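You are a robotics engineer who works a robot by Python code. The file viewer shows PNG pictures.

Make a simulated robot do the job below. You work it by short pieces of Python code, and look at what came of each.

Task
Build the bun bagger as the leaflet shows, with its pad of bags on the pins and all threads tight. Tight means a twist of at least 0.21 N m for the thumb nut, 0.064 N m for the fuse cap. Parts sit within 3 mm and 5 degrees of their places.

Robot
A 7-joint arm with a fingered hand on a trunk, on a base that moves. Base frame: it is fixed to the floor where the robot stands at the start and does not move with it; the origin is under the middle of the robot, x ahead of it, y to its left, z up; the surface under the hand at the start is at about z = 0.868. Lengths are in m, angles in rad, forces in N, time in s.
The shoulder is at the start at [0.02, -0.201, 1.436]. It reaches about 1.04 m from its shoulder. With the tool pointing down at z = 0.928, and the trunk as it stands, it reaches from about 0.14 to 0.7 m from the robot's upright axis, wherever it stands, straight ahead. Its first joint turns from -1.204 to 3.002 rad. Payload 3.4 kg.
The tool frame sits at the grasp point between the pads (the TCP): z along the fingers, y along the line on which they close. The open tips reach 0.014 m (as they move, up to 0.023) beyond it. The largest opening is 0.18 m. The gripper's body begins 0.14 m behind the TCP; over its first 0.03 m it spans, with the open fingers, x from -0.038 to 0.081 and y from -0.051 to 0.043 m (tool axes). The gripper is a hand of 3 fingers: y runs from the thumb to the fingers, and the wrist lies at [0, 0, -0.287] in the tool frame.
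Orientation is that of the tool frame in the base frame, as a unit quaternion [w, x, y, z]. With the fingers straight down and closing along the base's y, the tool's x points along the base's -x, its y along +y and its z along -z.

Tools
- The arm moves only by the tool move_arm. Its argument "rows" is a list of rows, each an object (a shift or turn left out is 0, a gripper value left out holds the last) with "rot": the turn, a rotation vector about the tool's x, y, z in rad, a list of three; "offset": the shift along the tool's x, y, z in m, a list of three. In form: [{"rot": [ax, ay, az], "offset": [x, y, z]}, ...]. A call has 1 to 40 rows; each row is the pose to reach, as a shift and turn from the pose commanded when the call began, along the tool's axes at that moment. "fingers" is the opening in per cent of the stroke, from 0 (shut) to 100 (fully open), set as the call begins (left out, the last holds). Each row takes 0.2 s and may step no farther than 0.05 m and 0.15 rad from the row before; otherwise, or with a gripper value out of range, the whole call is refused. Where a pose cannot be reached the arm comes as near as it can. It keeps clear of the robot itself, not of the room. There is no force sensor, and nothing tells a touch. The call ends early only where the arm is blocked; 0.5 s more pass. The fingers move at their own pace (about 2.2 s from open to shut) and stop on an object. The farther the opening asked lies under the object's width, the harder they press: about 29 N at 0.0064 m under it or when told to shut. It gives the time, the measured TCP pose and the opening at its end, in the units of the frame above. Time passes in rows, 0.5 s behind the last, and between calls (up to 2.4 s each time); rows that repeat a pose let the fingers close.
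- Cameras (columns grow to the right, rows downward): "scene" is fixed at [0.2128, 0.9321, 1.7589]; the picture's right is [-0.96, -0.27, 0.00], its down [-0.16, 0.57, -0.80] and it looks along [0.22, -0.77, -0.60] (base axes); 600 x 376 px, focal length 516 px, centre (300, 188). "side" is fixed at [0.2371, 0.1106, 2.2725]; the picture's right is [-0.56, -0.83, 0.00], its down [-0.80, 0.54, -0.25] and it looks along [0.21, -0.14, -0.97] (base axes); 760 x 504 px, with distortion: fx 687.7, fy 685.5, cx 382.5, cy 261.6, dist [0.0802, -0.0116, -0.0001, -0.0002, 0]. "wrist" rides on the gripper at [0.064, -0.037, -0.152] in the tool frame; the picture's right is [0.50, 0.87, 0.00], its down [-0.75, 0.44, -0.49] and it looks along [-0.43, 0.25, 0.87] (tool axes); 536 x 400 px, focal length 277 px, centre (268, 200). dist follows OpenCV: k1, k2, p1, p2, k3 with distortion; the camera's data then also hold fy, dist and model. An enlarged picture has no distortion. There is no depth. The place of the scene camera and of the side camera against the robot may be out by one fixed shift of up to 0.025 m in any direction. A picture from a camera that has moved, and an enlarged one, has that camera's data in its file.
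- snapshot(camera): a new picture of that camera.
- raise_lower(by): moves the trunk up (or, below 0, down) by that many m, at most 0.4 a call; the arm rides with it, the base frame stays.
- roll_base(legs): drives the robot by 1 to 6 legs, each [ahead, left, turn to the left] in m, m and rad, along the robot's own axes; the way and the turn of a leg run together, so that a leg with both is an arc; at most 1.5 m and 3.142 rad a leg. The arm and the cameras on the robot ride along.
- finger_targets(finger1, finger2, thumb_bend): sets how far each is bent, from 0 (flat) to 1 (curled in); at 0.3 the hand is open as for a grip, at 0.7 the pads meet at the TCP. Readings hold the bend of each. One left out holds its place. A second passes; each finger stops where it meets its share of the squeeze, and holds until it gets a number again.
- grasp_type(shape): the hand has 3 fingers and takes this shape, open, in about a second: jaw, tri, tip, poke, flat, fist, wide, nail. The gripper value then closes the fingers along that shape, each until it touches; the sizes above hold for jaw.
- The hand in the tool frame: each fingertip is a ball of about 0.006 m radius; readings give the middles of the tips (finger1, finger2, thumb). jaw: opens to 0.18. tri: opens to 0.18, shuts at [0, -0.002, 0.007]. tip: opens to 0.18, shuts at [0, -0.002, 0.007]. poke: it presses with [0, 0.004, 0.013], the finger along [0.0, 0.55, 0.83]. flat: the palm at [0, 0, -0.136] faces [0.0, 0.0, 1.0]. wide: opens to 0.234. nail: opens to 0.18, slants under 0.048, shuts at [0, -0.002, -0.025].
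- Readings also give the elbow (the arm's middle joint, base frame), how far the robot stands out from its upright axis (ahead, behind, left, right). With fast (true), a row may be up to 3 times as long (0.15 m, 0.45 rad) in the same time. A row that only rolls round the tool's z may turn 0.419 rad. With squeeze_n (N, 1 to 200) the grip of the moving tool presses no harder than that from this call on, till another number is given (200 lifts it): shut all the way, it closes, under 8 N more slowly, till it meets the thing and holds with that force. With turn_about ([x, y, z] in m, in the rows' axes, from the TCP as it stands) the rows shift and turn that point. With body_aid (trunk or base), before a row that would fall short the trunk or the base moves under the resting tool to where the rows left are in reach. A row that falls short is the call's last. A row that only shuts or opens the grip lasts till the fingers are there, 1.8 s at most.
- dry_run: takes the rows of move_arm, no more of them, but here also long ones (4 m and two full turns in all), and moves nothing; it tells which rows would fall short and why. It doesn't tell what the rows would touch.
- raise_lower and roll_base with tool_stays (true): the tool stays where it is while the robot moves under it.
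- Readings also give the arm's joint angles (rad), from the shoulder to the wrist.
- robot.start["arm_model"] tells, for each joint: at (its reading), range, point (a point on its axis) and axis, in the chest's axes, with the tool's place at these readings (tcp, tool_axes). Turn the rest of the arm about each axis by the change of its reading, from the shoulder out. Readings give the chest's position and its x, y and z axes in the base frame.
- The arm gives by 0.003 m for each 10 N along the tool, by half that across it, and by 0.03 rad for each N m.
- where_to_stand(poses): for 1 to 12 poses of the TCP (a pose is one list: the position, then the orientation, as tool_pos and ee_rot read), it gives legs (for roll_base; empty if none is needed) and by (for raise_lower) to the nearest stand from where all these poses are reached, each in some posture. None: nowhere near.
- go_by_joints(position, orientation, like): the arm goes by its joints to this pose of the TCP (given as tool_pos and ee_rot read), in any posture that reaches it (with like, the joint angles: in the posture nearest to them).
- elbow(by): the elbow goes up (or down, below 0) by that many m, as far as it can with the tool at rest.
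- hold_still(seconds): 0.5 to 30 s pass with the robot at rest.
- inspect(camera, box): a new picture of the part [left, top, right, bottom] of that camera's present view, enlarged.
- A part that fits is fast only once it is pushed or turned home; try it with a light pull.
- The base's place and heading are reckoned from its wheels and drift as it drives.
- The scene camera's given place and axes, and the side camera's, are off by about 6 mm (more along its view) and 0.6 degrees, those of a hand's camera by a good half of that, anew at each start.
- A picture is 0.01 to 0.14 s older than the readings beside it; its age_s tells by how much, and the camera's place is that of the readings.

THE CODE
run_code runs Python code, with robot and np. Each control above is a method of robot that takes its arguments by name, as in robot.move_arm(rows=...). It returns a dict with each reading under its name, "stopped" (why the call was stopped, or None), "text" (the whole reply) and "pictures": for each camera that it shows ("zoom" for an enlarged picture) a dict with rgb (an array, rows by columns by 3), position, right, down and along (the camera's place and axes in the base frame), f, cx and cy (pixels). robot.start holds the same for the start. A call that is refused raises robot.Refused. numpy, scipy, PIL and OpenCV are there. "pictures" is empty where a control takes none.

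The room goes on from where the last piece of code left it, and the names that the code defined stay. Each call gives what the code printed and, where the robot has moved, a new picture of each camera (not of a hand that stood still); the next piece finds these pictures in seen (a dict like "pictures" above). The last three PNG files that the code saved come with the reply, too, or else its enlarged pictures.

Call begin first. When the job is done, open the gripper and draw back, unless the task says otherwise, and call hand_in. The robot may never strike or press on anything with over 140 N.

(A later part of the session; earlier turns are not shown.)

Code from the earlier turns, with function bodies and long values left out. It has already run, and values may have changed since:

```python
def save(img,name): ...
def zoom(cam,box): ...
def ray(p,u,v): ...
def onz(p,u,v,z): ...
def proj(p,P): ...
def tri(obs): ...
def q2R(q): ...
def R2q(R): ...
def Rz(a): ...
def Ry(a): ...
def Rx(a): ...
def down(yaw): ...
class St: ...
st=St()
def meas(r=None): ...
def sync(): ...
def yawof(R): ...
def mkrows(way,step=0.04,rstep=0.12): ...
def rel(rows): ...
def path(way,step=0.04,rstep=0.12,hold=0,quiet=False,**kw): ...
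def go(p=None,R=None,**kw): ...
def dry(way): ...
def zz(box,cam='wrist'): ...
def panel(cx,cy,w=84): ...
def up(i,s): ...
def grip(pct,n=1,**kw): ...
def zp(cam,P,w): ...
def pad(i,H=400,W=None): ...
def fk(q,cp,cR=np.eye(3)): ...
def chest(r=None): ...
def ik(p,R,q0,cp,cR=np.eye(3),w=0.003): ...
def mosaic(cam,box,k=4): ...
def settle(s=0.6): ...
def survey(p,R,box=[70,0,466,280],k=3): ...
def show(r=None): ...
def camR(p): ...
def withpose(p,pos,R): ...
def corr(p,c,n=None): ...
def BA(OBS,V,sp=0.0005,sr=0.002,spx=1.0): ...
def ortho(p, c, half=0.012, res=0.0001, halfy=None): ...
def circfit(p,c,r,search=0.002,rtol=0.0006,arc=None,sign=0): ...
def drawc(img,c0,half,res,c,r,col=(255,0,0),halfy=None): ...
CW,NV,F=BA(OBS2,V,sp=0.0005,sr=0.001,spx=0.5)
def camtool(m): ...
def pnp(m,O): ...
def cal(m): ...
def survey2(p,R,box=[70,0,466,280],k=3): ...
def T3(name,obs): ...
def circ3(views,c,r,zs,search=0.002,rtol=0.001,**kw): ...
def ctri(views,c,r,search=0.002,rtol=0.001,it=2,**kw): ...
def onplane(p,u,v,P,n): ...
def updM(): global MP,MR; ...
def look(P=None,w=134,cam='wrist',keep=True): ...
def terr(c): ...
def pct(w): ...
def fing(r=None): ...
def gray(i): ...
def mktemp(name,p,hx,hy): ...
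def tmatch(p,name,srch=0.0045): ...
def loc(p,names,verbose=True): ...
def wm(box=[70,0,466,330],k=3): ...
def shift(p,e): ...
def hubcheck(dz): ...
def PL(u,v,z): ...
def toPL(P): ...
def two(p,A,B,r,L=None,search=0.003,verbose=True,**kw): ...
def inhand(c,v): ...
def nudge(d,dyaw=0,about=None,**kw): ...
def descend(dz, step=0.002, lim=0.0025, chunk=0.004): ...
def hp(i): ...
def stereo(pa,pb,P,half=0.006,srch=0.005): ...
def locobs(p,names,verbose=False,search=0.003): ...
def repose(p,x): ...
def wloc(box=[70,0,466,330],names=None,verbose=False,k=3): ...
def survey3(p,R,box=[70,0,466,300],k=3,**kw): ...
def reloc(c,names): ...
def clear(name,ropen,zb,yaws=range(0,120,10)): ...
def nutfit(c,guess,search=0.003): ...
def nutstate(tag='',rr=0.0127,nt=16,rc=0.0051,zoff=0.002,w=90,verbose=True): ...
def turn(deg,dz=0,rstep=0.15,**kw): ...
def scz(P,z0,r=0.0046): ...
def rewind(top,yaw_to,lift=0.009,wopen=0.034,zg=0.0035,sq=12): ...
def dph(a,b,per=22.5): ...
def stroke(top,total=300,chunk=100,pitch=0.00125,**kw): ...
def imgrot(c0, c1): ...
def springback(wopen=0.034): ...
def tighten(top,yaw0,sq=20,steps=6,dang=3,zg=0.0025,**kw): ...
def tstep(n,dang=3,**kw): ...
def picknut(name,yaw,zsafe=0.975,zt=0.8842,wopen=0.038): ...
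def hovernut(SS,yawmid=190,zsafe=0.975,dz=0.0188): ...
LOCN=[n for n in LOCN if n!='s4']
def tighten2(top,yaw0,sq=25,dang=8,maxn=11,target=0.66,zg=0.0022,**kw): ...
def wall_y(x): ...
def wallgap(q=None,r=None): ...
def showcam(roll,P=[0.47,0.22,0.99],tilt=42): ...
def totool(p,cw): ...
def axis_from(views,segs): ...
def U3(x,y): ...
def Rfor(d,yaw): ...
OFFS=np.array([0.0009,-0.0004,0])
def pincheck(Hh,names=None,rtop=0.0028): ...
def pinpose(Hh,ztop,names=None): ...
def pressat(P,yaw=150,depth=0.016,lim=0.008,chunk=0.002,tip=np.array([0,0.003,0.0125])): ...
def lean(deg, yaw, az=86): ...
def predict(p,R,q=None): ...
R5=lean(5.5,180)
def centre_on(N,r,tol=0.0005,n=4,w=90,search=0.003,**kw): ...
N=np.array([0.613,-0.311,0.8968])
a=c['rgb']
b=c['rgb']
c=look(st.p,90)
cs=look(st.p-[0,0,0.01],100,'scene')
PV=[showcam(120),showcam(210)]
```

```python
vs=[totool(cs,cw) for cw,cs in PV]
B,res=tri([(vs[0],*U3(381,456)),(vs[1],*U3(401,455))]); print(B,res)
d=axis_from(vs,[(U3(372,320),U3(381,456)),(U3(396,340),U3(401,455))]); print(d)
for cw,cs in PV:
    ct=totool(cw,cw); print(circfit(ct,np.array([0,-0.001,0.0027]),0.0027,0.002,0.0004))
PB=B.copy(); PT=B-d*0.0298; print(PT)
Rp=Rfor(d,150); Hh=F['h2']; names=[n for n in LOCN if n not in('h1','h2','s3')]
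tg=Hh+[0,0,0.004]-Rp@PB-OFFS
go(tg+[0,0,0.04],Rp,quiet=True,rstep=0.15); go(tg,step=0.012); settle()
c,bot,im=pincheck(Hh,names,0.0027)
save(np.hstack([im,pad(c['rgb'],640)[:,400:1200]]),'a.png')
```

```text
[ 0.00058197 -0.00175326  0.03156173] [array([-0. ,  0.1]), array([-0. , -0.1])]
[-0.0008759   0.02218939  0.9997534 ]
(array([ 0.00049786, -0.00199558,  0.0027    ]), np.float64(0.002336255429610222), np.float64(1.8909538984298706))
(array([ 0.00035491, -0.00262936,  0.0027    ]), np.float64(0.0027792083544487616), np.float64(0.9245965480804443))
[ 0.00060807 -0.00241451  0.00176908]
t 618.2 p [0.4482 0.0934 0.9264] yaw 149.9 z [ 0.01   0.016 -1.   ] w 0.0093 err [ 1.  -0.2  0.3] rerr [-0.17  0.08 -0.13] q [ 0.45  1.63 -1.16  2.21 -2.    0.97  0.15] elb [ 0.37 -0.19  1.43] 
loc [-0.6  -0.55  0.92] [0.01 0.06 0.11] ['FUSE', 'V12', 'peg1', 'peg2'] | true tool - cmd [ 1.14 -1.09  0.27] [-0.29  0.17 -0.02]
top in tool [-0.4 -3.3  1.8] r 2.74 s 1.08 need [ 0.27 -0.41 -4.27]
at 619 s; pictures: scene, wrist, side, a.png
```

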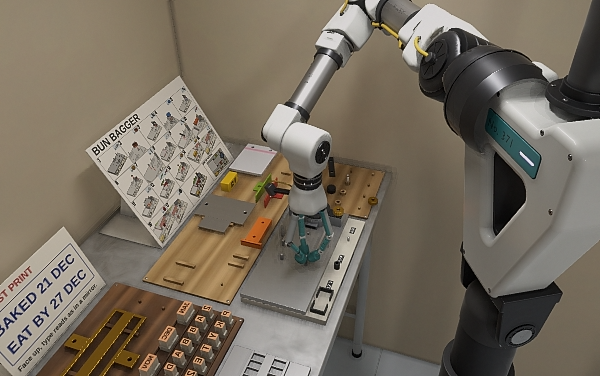

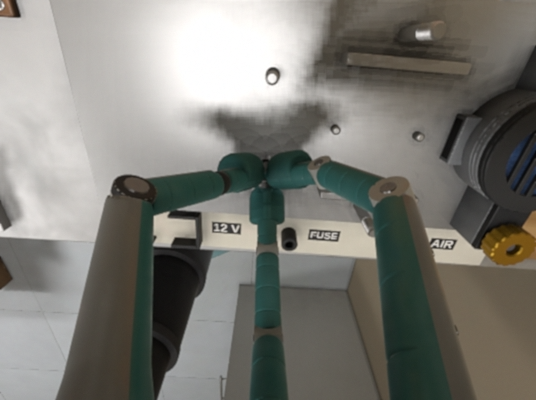

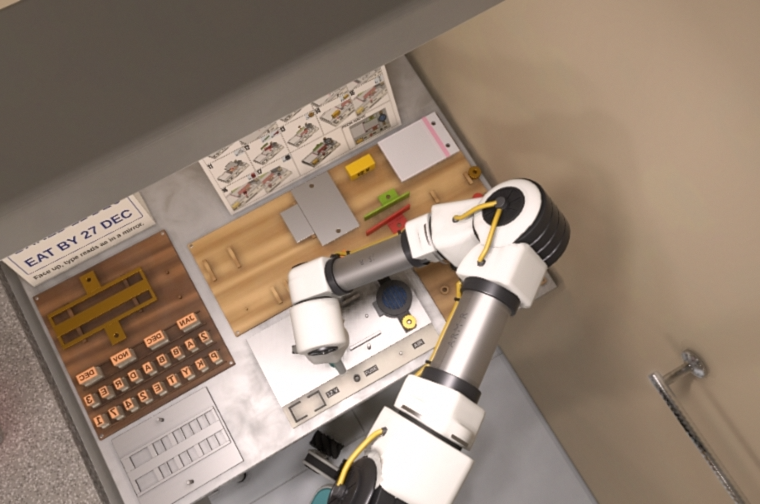

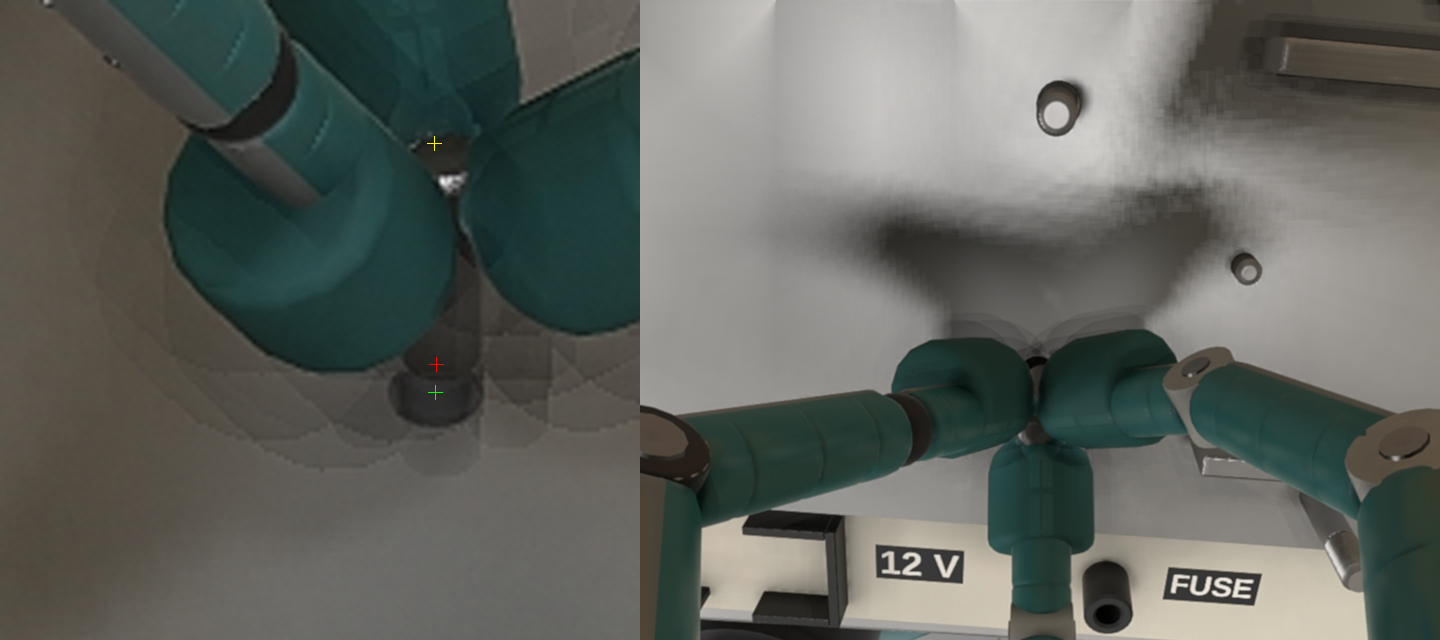

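```python
nudge([0.0007,-0.0002,-0.002],quiet=True)
descend(0.009,chunk=0.003,step=0.001,lim=0.0024)
c,bot,im0=pincheck(Hh,names,0.0027)
save(im0,'a.png')
```

```text
z cmd 0.9211 held up 0.5 mm, xy err [ 1.3 -2.7] rot [-0.24  0.13 -0.03] w 0.0029
  z cmd 0.9181 held up 1.3 mm, xy err [ 1.9 -1. ] rot [-0.32  0.08 -0.08] w 0.0001
  z cmd 0.9151 held up 1.2 mm, xy err [ 1.3 -3.4] rot [-0.29  0.15 -0.08] w 0.0043
loc [ 0.38  1.72 -0.48] [0.02 0.03 0.07] ['FUSE', 'V12', 'peg1', 'peg2'] | true tool - cmd [ 1.59 -1.56  0.77] [-0.27  0.18 -0.02]
top in tool [ 1.7 -0.1  1.8] r 2.48 s 0.93 need [-1.1   4.11  6.28]
at 623 s; pictures: scene, wrist, side, a.png
```

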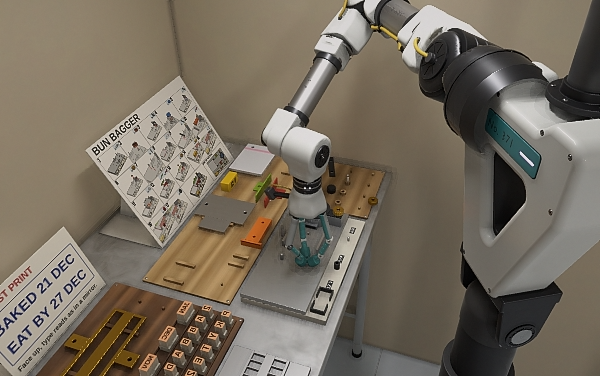

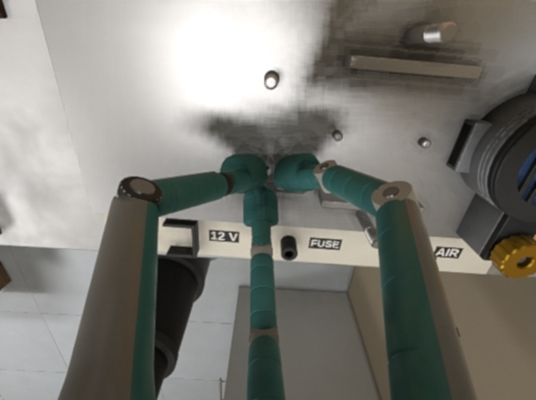

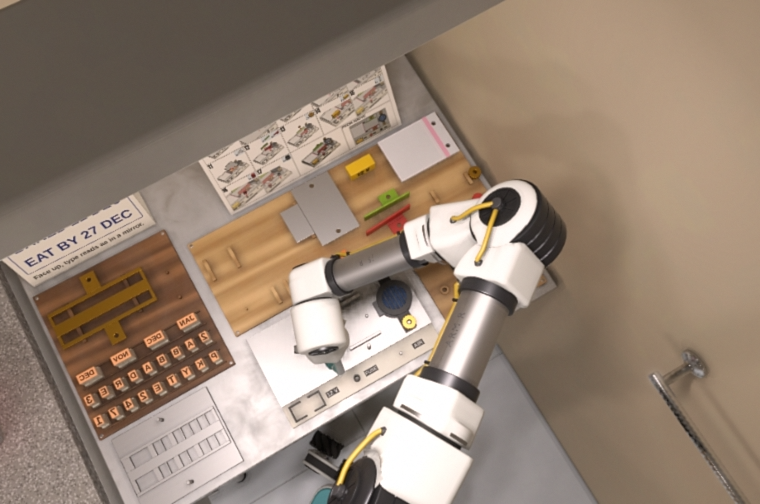

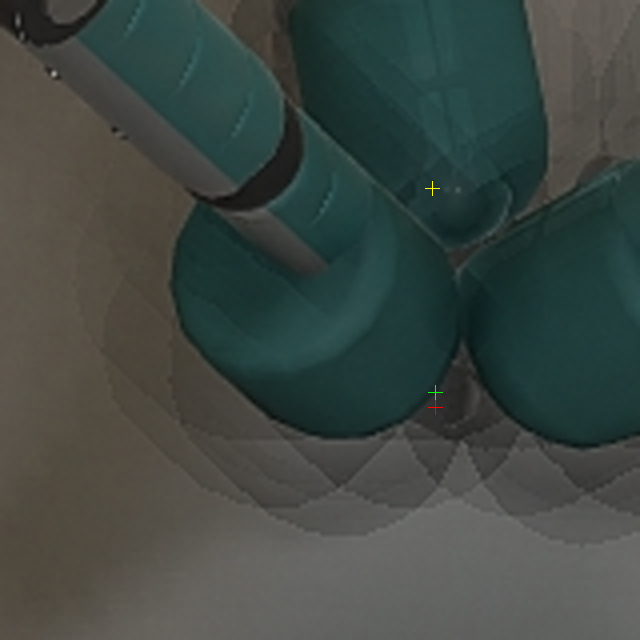

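```python
fing(); grip(pct(0.026),3); settle(0.5)
nudge([0,0,0.02],step=0.006,quiet=True); go([Hh[0],Hh[1],0.945],down(150),quiet=True); settle()
t,im=pinpose(Hh,0.910,names); save(im,'a.png')
```

```text
w 0.0043 bend [0.69, 0.7, 0.72] tips [[0.0052, 0.0071, 0.0069], [-0.0101, -0.0059, 0.0058], [-0.0002, -0.0038, 0.0056]]
loc [ 0.5   0.53 -0.8 ] [0.01 0.01 0.08] ['FUSE', 'V12', 's2', 'peg1', 'peg2'] | true tool - cmd [ 1.53 -1.32  0.61] [ 0.02 -0.04 -0.06]
[0.4466 0.0928 0.906 ] r [2.93, 2.97] [[-1.4, -2.1], [0.7, -0.4]]
top - hole [-3.3 -2.3 15.4]
at 627 s; pictures: scene, wrist, side, a.png
```

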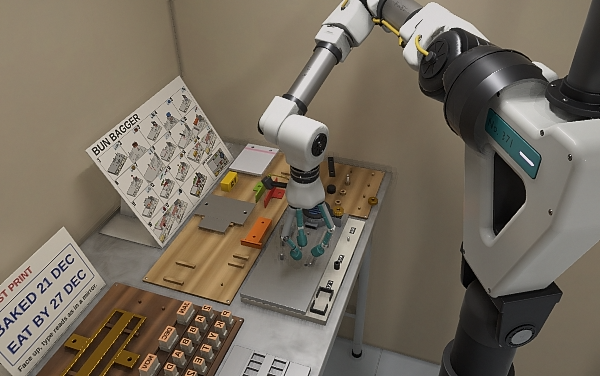

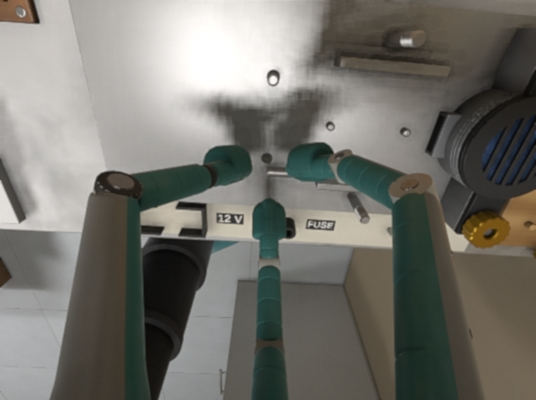

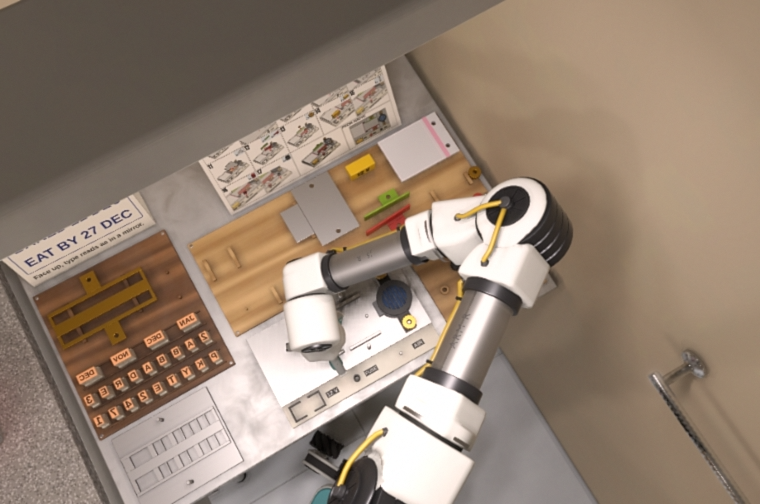

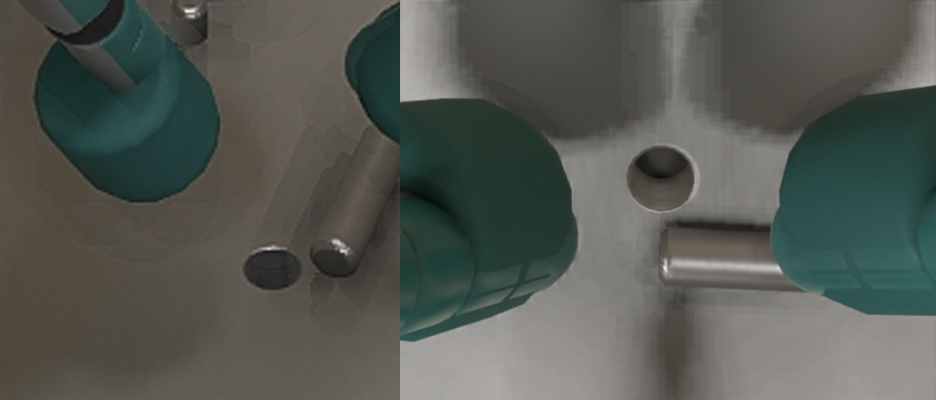

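```python
import inspect
import dis
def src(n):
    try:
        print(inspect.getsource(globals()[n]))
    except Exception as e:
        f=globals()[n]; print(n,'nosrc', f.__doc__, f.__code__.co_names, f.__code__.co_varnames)
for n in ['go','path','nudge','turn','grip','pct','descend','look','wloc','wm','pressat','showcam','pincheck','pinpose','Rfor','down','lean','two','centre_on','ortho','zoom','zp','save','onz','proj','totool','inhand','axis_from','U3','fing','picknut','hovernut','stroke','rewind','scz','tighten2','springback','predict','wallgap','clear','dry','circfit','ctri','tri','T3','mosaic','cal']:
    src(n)
```

```text
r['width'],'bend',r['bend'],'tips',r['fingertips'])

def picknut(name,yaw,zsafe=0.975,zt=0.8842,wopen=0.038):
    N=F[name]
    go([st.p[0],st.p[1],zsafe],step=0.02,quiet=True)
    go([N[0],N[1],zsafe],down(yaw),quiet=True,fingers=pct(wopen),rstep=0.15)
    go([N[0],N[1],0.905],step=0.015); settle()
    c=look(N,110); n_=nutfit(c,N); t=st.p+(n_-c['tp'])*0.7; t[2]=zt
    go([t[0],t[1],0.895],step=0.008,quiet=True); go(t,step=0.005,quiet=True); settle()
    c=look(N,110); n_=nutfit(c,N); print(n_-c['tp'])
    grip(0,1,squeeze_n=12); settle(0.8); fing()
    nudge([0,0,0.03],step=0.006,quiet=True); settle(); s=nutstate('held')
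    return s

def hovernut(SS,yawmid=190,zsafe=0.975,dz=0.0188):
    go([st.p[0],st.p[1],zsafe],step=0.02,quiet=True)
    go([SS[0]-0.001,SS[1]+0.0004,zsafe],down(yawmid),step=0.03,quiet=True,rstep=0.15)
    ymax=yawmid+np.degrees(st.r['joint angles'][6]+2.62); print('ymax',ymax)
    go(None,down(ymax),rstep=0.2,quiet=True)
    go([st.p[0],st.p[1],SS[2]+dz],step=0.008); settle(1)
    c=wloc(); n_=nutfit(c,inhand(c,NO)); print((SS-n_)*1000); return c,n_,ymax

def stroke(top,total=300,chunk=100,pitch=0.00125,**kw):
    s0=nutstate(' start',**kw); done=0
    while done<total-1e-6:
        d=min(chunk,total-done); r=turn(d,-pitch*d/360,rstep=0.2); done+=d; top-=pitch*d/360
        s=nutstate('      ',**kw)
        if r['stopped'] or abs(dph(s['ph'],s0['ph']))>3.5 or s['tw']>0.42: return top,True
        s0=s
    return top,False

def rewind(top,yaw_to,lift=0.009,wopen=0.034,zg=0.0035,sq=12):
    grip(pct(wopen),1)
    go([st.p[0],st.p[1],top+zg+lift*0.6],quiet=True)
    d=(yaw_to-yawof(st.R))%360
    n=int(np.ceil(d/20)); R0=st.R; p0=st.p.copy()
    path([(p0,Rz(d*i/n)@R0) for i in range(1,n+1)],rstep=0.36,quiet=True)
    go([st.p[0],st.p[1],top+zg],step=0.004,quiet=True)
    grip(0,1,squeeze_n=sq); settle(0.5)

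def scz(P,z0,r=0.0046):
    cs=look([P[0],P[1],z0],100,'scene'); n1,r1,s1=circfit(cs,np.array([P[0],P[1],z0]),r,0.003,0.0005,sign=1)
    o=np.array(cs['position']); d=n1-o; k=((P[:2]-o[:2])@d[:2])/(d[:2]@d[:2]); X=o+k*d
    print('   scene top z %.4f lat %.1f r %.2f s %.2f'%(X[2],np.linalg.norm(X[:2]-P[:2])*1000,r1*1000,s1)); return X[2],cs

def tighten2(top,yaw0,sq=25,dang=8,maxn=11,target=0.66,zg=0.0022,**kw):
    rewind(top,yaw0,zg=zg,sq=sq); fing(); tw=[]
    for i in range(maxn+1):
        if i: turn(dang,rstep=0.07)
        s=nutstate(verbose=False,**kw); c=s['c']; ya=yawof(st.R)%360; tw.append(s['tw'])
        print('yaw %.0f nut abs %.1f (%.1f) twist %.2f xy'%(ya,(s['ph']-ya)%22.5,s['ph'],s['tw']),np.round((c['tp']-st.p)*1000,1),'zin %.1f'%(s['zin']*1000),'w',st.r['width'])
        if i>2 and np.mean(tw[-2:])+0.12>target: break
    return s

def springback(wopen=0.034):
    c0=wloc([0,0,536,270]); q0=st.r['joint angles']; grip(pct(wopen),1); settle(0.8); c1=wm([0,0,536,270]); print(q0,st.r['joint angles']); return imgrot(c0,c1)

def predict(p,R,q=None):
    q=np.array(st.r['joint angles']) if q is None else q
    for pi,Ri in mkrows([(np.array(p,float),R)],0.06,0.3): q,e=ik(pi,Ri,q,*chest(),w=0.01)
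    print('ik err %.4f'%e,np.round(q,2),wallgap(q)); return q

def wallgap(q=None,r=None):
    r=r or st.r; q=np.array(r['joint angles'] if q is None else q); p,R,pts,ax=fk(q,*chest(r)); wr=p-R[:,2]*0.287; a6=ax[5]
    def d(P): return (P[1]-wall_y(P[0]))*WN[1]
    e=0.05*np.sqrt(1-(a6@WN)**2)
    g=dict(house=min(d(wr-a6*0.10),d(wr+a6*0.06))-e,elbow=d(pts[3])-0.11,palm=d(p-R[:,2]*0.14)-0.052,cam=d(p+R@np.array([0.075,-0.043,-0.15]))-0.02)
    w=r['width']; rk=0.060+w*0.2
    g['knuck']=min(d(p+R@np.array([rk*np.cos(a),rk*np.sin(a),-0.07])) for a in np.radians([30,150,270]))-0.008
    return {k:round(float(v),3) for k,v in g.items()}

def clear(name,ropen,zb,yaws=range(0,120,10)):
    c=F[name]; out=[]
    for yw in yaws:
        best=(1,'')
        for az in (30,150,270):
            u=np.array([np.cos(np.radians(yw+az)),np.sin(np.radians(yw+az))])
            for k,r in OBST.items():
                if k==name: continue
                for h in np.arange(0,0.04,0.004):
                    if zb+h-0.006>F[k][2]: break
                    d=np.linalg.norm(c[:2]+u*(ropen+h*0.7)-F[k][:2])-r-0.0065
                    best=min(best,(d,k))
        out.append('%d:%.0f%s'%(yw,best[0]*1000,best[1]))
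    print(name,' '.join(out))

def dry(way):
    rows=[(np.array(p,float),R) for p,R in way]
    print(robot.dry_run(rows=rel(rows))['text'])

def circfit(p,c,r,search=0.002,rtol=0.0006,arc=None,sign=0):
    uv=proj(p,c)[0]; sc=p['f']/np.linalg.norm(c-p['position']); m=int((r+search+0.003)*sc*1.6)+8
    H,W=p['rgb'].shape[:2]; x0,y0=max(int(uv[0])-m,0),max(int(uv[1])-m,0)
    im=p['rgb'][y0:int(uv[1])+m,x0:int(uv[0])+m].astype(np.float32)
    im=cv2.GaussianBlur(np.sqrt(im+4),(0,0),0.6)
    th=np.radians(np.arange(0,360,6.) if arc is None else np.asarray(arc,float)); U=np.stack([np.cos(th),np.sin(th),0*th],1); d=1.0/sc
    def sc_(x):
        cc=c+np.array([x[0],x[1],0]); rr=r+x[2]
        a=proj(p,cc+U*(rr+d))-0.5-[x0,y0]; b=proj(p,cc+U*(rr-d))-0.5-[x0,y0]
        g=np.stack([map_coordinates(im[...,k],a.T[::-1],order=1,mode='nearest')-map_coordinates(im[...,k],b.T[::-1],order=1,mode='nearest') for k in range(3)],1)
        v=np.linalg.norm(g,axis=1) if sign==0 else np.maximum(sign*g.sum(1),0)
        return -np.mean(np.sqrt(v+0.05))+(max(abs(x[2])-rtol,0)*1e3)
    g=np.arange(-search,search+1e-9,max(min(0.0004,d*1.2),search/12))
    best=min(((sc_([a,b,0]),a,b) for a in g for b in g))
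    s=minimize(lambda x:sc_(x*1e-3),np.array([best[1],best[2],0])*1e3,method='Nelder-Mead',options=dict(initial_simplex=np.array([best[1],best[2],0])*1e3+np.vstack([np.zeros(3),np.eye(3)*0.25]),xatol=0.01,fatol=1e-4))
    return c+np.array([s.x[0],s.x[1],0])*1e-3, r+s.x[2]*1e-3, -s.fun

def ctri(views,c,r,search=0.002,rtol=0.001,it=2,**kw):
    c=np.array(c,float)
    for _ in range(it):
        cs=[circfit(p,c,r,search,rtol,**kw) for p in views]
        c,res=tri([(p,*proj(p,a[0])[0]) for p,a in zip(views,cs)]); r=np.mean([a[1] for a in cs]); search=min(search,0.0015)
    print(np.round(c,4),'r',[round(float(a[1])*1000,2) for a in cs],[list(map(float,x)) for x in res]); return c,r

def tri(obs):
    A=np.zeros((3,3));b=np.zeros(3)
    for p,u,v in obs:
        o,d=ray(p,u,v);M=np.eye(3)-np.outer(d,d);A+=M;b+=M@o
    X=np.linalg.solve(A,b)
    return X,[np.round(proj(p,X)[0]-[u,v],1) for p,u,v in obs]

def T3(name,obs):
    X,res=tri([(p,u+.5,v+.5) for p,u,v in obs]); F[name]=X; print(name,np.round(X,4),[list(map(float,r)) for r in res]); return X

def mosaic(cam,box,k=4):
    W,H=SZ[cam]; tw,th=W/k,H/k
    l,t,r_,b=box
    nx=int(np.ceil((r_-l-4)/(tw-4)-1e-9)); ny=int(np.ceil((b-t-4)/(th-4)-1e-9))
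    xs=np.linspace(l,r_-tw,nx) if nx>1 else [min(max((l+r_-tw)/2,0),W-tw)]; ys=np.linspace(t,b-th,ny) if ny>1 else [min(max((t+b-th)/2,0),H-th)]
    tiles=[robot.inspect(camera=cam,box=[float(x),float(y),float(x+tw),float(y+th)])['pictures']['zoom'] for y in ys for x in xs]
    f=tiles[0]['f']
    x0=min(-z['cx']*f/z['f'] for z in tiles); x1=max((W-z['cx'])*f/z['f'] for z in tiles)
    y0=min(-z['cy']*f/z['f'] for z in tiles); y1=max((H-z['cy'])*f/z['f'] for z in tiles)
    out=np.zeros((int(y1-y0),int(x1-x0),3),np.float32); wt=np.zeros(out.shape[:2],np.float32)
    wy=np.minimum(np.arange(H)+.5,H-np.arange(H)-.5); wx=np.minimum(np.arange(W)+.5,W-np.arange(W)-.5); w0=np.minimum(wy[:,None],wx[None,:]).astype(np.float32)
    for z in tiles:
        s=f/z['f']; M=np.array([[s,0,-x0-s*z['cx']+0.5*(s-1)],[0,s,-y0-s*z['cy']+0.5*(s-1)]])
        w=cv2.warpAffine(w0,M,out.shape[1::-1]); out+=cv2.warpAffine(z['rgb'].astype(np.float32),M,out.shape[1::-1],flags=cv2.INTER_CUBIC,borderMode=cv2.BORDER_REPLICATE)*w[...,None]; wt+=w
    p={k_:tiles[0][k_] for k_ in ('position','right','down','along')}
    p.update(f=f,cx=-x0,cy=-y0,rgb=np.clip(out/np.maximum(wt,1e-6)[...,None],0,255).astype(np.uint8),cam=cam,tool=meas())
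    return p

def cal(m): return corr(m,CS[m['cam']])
at 627 s; pictures: none, as the robot has not moved
```

```python
Pp=np.array([0.437,0.079,0.8945])
a=look(Pp,160); b=look(Pp,100,'scene'); c=look(Pp,110,'side')
save(a['rgb'],'a.png'); save(b['rgb'],'b.png'); save(c['rgb'],'c.png')
```

```text
at 627 s; pictures: a.png, b.png, c.png
```

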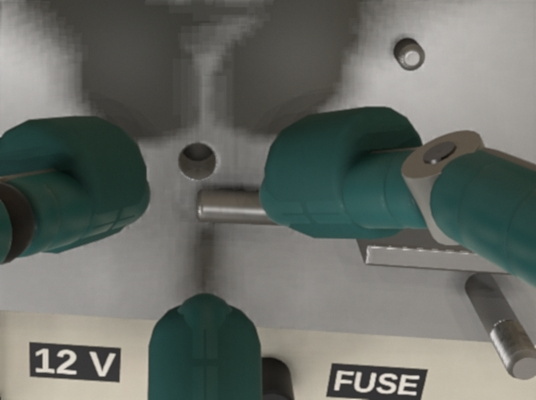

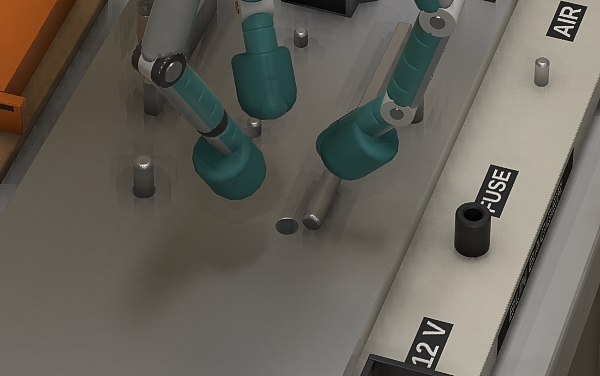

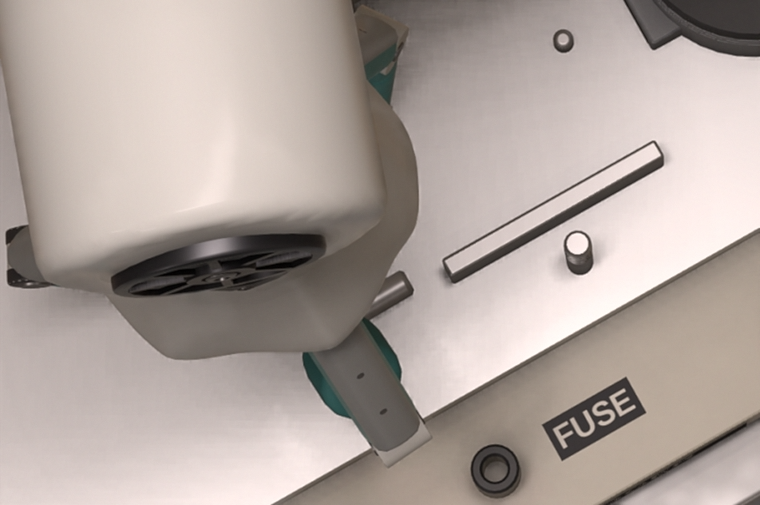

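```python
go([0.45,0.085,0.955],quiet=True,fingers=pct(0.07)); settle(1)
cw=wloc([0,0,536,330])
o=ortho(cw,np.array([0.44,0.08,0.8945]),0.035,0.0001)
save(o,'a.png')
for b in (0.6,0.65,0.67,0.69,0.70):
    r=robot.finger_targets(finger1=b,finger2=b,thumb_bend=0.6); st.r=r
    print(b,r['bend'],np.round(np.array(r['fingertips'])*1000,1).tolist(),r['width'])
```

```text
loc [1.46 0.29 0.25] [0.   0.01 0.08] ['FUSE', 'V12', 'h1', 'h2', 's2', 'peg1', 'peg2'] | true tool - cmd [ 1.94 -1.01  0.02] [-0.02  0.   -0.06]
0.6 [0.6, 0.6, 0.6] [[24.1, 14.8, 7.0], [-25.6, 14.0, 6.8], [-0.5, -29.3, 7.2]] 0.0355
0.65 [0.65, 0.65, 0.6] [[14.9, 8.9, 6.9], [-14.8, 9.4, 7.1], [-0.5, -29.3, 7.2]] 0.0255
0.67 [0.67, 0.67, 0.6] [[9.8, 7.0, 7.1], [-11.6, 6.6, 6.1], [-0.5, -29.3, 7.2]] 0.0224
0.69 [0.69, 0.69, 0.6] [[7.8, 3.8, 6.6], [-6.9, 4.9, 6.8], [-0.5, -29.3, 7.2]] 0.0195
0.7 [0.7, 0.7, 0.6] [[6.2, 3.4, 7.0], [-6.5, 3.6, 6.9], [-0.5, -29.3, 7.2]] 0.0185
at 634 s; pictures: scene, wrist, side, a.png
```

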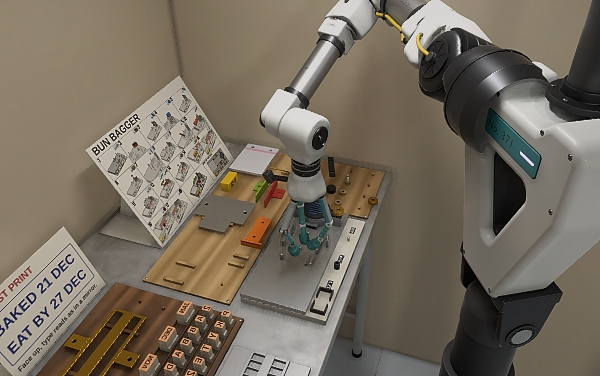

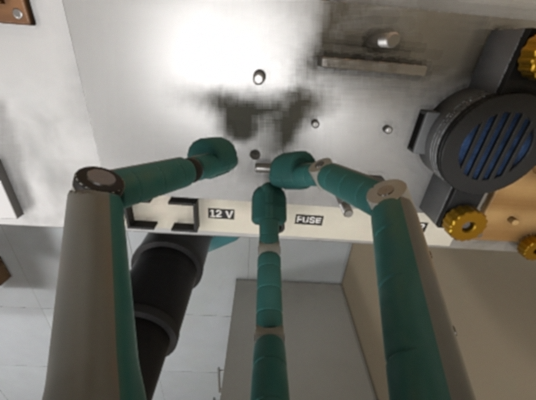

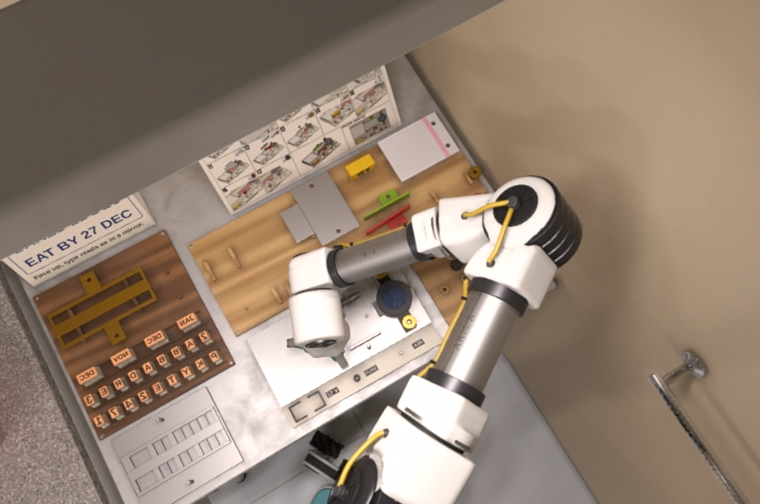

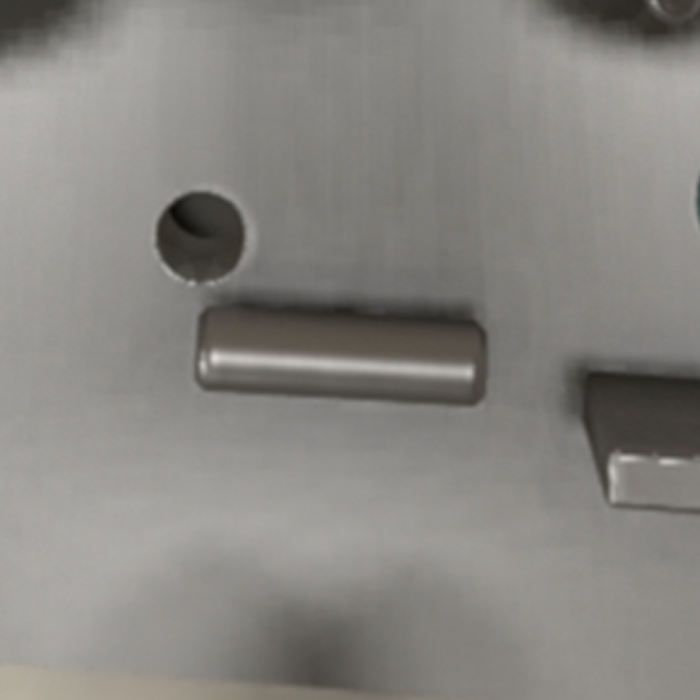

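```python
PA=np.array([0.4403,0.0954,0.8944]); PBe=np.array([0.4387,0.0662,0.8944])
ax=(PA-PBe)/np.linalg.norm(PA-PBe); yw=np.degrees(np.arctan2(ax[1],ax[0]))-90; print(yw)
TH=52
Rp=lean(TH,yw,az=yw+90); print(np.round(Rp,3))
PINCH=np.array([0,0.0055,0.007])
G=PA-ax*0.0085; G[2]=0.8965
print(st.r['joint angles'])
way=[([0.45,0.09,0.96],down(75)),([0.45,0.09,0.96],down(yw)),(G-Rp@PINCH+[0,0,0.04],Rp),(G-Rp@PINCH,Rp)]
dry(way)
q=np.array(st.r['joint angles'])
p0,R0=st.p.copy(),st.R.copy()
for p,R in way+[(G-Rp@PINCH+[0,0,0.03],Rp),([0.45,0.095,0.93],down(60)),([0.45,0.095,0.92],lean(38,135,45))]:
    q=predict(p,R,q); st.p,st.R=np.array(p,float),R
st.p,st.R=p0,R0
```

```text
-3.1363583683326652
[[-0.999  0.034 -0.043]
 [ 0.055  0.615 -0.787]
 [ 0.    -0.788 -0.616]]
[0.468, 1.693, -1.126, 2.236, -1.927, 0.998, 0.101]
would fall short: row 3, 4 (row 3: joint 6, 7 at its end (1 is at the shoulder); short by 0.005 m and 0.349 rad; another posture of the arm reaches the last pose; with body_aid the robot looks for a place from which the rows are in reach)
fingertips at the last pose, as now bent (base frame): [[0.434, 0.086, 0.898], [0.446, 0.085, 0.898], [0.439, 0.065, 0.924]]
ik err 0.0002 [ 0.52  1.68 -1.15  2.23 -1.91  1.02  1.4 ] {'house': 0.415, 'elbow': 0.098, 'palm': 0.446, 'cam': 0.396, 'knuck': 0.442}
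ik err 0.0002 [ 0.56  1.68 -1.19  2.23 -1.91  1.02  2.76] {'house': 0.415, 'elbow': 0.097, 'palm': 0.446, 'cam': 0.434, 'knuck': 0.426}
ik err 0.0477 [ 0.93  0.98 -1.59  1.85 -2.1   2.01  3.  ] {'house': 0.643, 'elbow': 0.267, 'palm': 0.536, 'cam': 0.544, 'knuck': 0.485}
ik err 0.0369 [ 0.8   0.92 -1.5   1.77 -2.2   2.01  3.  ] {'house': 0.649, 'elbow': 0.277, 'palm': 0.541, 'cam': 0.55, 'knuck': 0.49}
ik err 0.0453 [ 0.9   0.96 -1.57  1.83 -2.12  2.01  3.  ] {'house': 0.645, 'elbow': 0.27, 'palm': 0.537, 'cam': 0.545, 'knuck': 0.487}
ik err 0.0006 [ 0.94  1.61 -1.61  2.19 -1.98  1.02  1.68] {'house': 0.423, 'elbow': 0.102, 'palm': 0.451, 'cam': 0.397, 'knuck': 0.459}
ik err 0.0001 [ 1.04  1.13 -1.67  1.7  -1.69  1.67  0.31] {'house': 0.547, 'elbow': 0.225, 'palm': 0.516, 'cam': 0.529, 'knuck': 0.472}
at 634 s; pictures: scene, wrist, side
```

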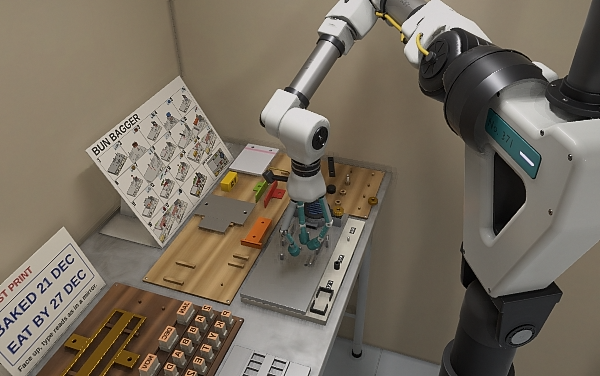

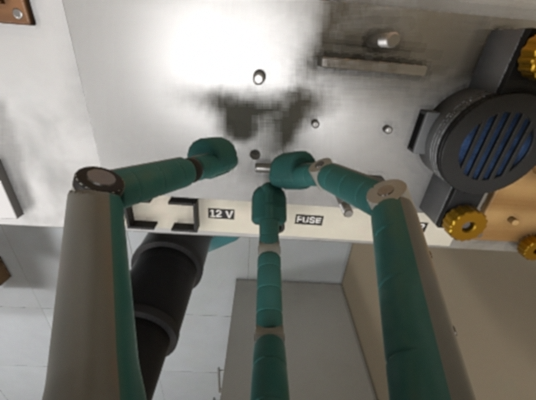

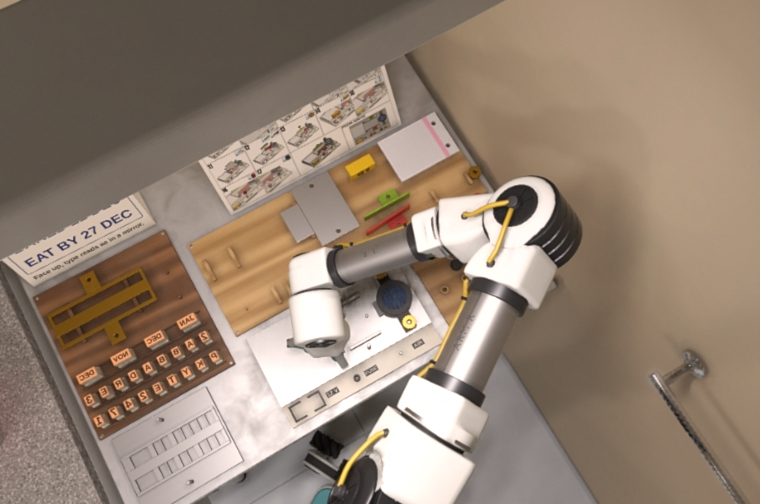

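```python
print([ (j['range']) for j in robot.start['arm_model']['joints']] if 'joints' in robot.start['arm_model'] else robot.start['arm_model'])
for TH in (52,48,44):
  for roll in (120,240):
    Rp=lean(TH,yw+roll,az=yw+90)
    print(TH,roll)
    dry([([0.45,0.09,0.96],down(yw+roll)),(G+[0,0.0,0.04],Rp),(G+[0,0,0.01],Rp)])
```

```text
{'at': [0.9985, 0.33667, -0.74264, 1.44059, -2.25793, 2.01324, 2.2808], 'range': [[-1.15192, 2.96706], [-0.40143, 2.56563], [-2.56563, 2.56563], [0.03491, 2.51327], [-2.86234, 2.86234], [-2.00713, 2.00713], [-3.00197, 3.00197]], 'point': [[0.0153, -0.1216, 0.001], [0.0153, -0.1965, 0.0012], [0.1071, -0.2349, -0.0574], [0.3401, -0.3037, -0.1781], [0.4406, -0.2498, -0.1477], [0.5624, -0.0566, -0.0447], [0.5627, -0.0569, -0.0997]], 'axis': [[0.0, -1.0, 0.0031], [-0.5388, -0.0026, -0.8424], [0.7951, -0.3319, -0.5075], [0.1593, -0.6932, 0.7029], [0.6834, 0.5912, 0.4282], [-0.6518, 0.7584, -0.0069], [0.0046, -0.0051, -1.0]], 'slides': [False, False, False, False, False, False, False], 'tcp': [0.5637, -0.0581, -0.3319], 'tool_axes': [[-1.0, 0.0001, -0.0046], [0.0001, 1.0, -0.0051], [0.0046, -0.0051, -1.0]]}
52 120
every row is in reach
fingertips at the last pose, as now bent (base frame): [[0.439, 0.077, 0.909], [0.433, 0.083, 0.9], [0.465, 0.088, 0.891]]
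52 240
every row is in reach
fingertips at the last pose, as now bent (base frame): [[0.446, 0.083, 0.9], [0.44, 0.076, 0.909], [0.415, 0.091, 0.891]]
48 120
every row is in reach
fingertips at the last pose, as now bent (base frame): [[0.439, 0.076, 0.908], [0.433, 0.084, 0.9], [0.465, 0.09, 0.892]]
48 240
every row is in reach
fingertips at the last pose, as now bent (base frame): [[0.446, 0.083, 0.9], [0.44, 0.076, 0.908], [0.415, 0.092, 0.892]]
44 120
every row is in reach
fingertips at the last pose, as now bent (base frame): [[0.439, 0.076, 0.907], [0.433, 0.084, 0.9], [0.465, 0.091, 0.892]]
44 240
every row is in reach
fingertips at the last pose, as now bent (base frame): [[0.446, 0.084, 0.9], [0.44, 0.076, 0.907], [0.415, 0.093, 0.892]]
at 634 s; pictures: scene, wrist, side
```

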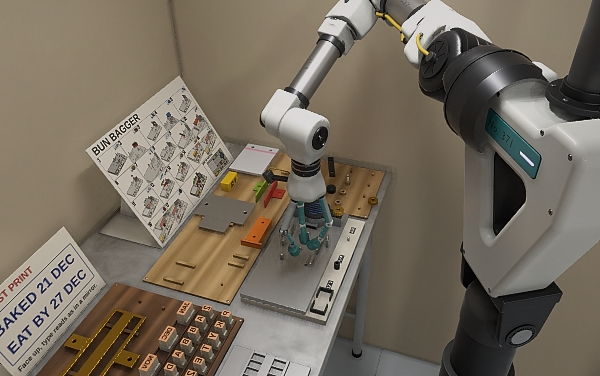

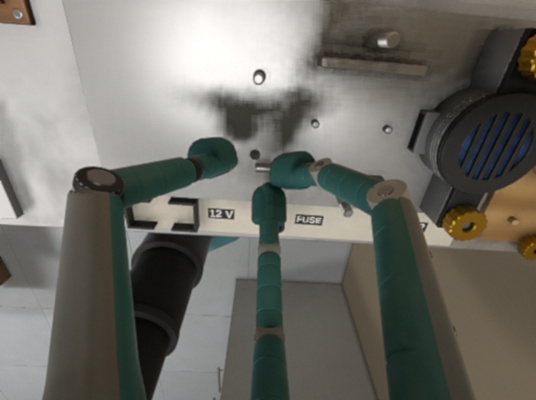

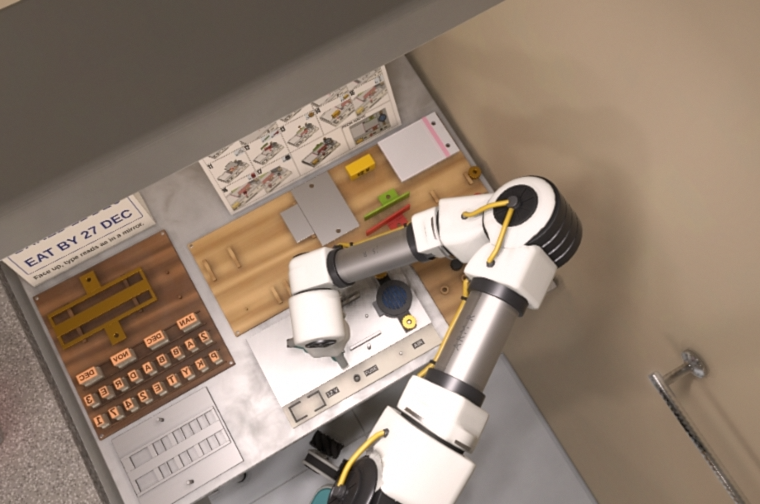

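```python
def ft(f1=None,f2=None,th=None):
    kw={k:v for k,v in dict(finger1=f1,finger2=f2,thumb_bend=th).items() if v is not None}
    r=robot.finger_targets(**kw); st.r=r
    print('bend',r['bend'],np.round(np.array(r['fingertips'])*1000,1).tolist(),r['stopped']); return r
TH=51
Rp=lean(TH,yw+120,az=yw+90)
def pinchpt(r): return np.array([-0.866*r/2,-0.5*r/2,0.007])
ft(0.6,0.66,0.66)
go([0.45,0.09,0.96],down(yw+120),quiet=True,squeeze_n=5)
go(G-Rp@pinchpt(0.015)+[0,0,0.04],Rp,rstep=0.1,quiet=True)
go(G-Rp@pinchpt(0.015)+[0,0,0.013],step=0.008); settle(1)
cw=wloc([0,0,536,400],verbose=True)
print(st.r['joint angles'])
a=look(G,110); b=look(G,100,'scene')
save(cw['rgb'],'c.png'); save(a['rgb'],'a.png'); save(b['rgb'],'b.png')
```

```text
bend [0.6, 0.66, 0.66] [[25.2, 13.7, 7.2], [-12.9, 8.3, 7.2], [0.5, -14.8, 7.2]] None
t 639.6 p [0.4406 0.0867 0.9198] yaw 129.3 z [-0.042 -0.775 -0.63 ] w 0.0238 err [ 0.7 -0.9  0.1] rerr [ 0.06 -0.06 -0.03] q [ 1.11  0.85 -1.92  1.85 -2.    1.91  1.2 ] elb [0.52 0.02 1.29] 
   AIR [-0.26 -1.2 ] s 0.52 bad
   FUSE [-0.5  -1.45] s 0.96 
   V12 [-0.55 -1.14] s 0.94 
   h1 [-0.12 -1.57] s 1.68 
   h2 [-0.27 -1.6 ] s 1.02 bad
   s2 [-0.71 -2.95] s 0.67 bad
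   peg1 [-0.28 -1.8 ] s 1.39 
   peg2 [-0.57 -0.37] s 1.67 bad
   air [-4.77  3.97] s 0.95 bad
   scD [-0.15 -1.79] s 1.10 bad
loc [ 0.12  1.05 -0.75] [-0.    0.04  0.03] ['FUSE', 'V12', 'h1', 'peg1'] | true tool - cmd [ 0.81  0.86 -0.75] [0.06 0.07 0.14]
[1.108, 0.853, -1.918, 1.852, -1.997, 1.911, 1.199]
at 641 s; pictures: scene, wrist, side, c.png, a.png, b.png
```

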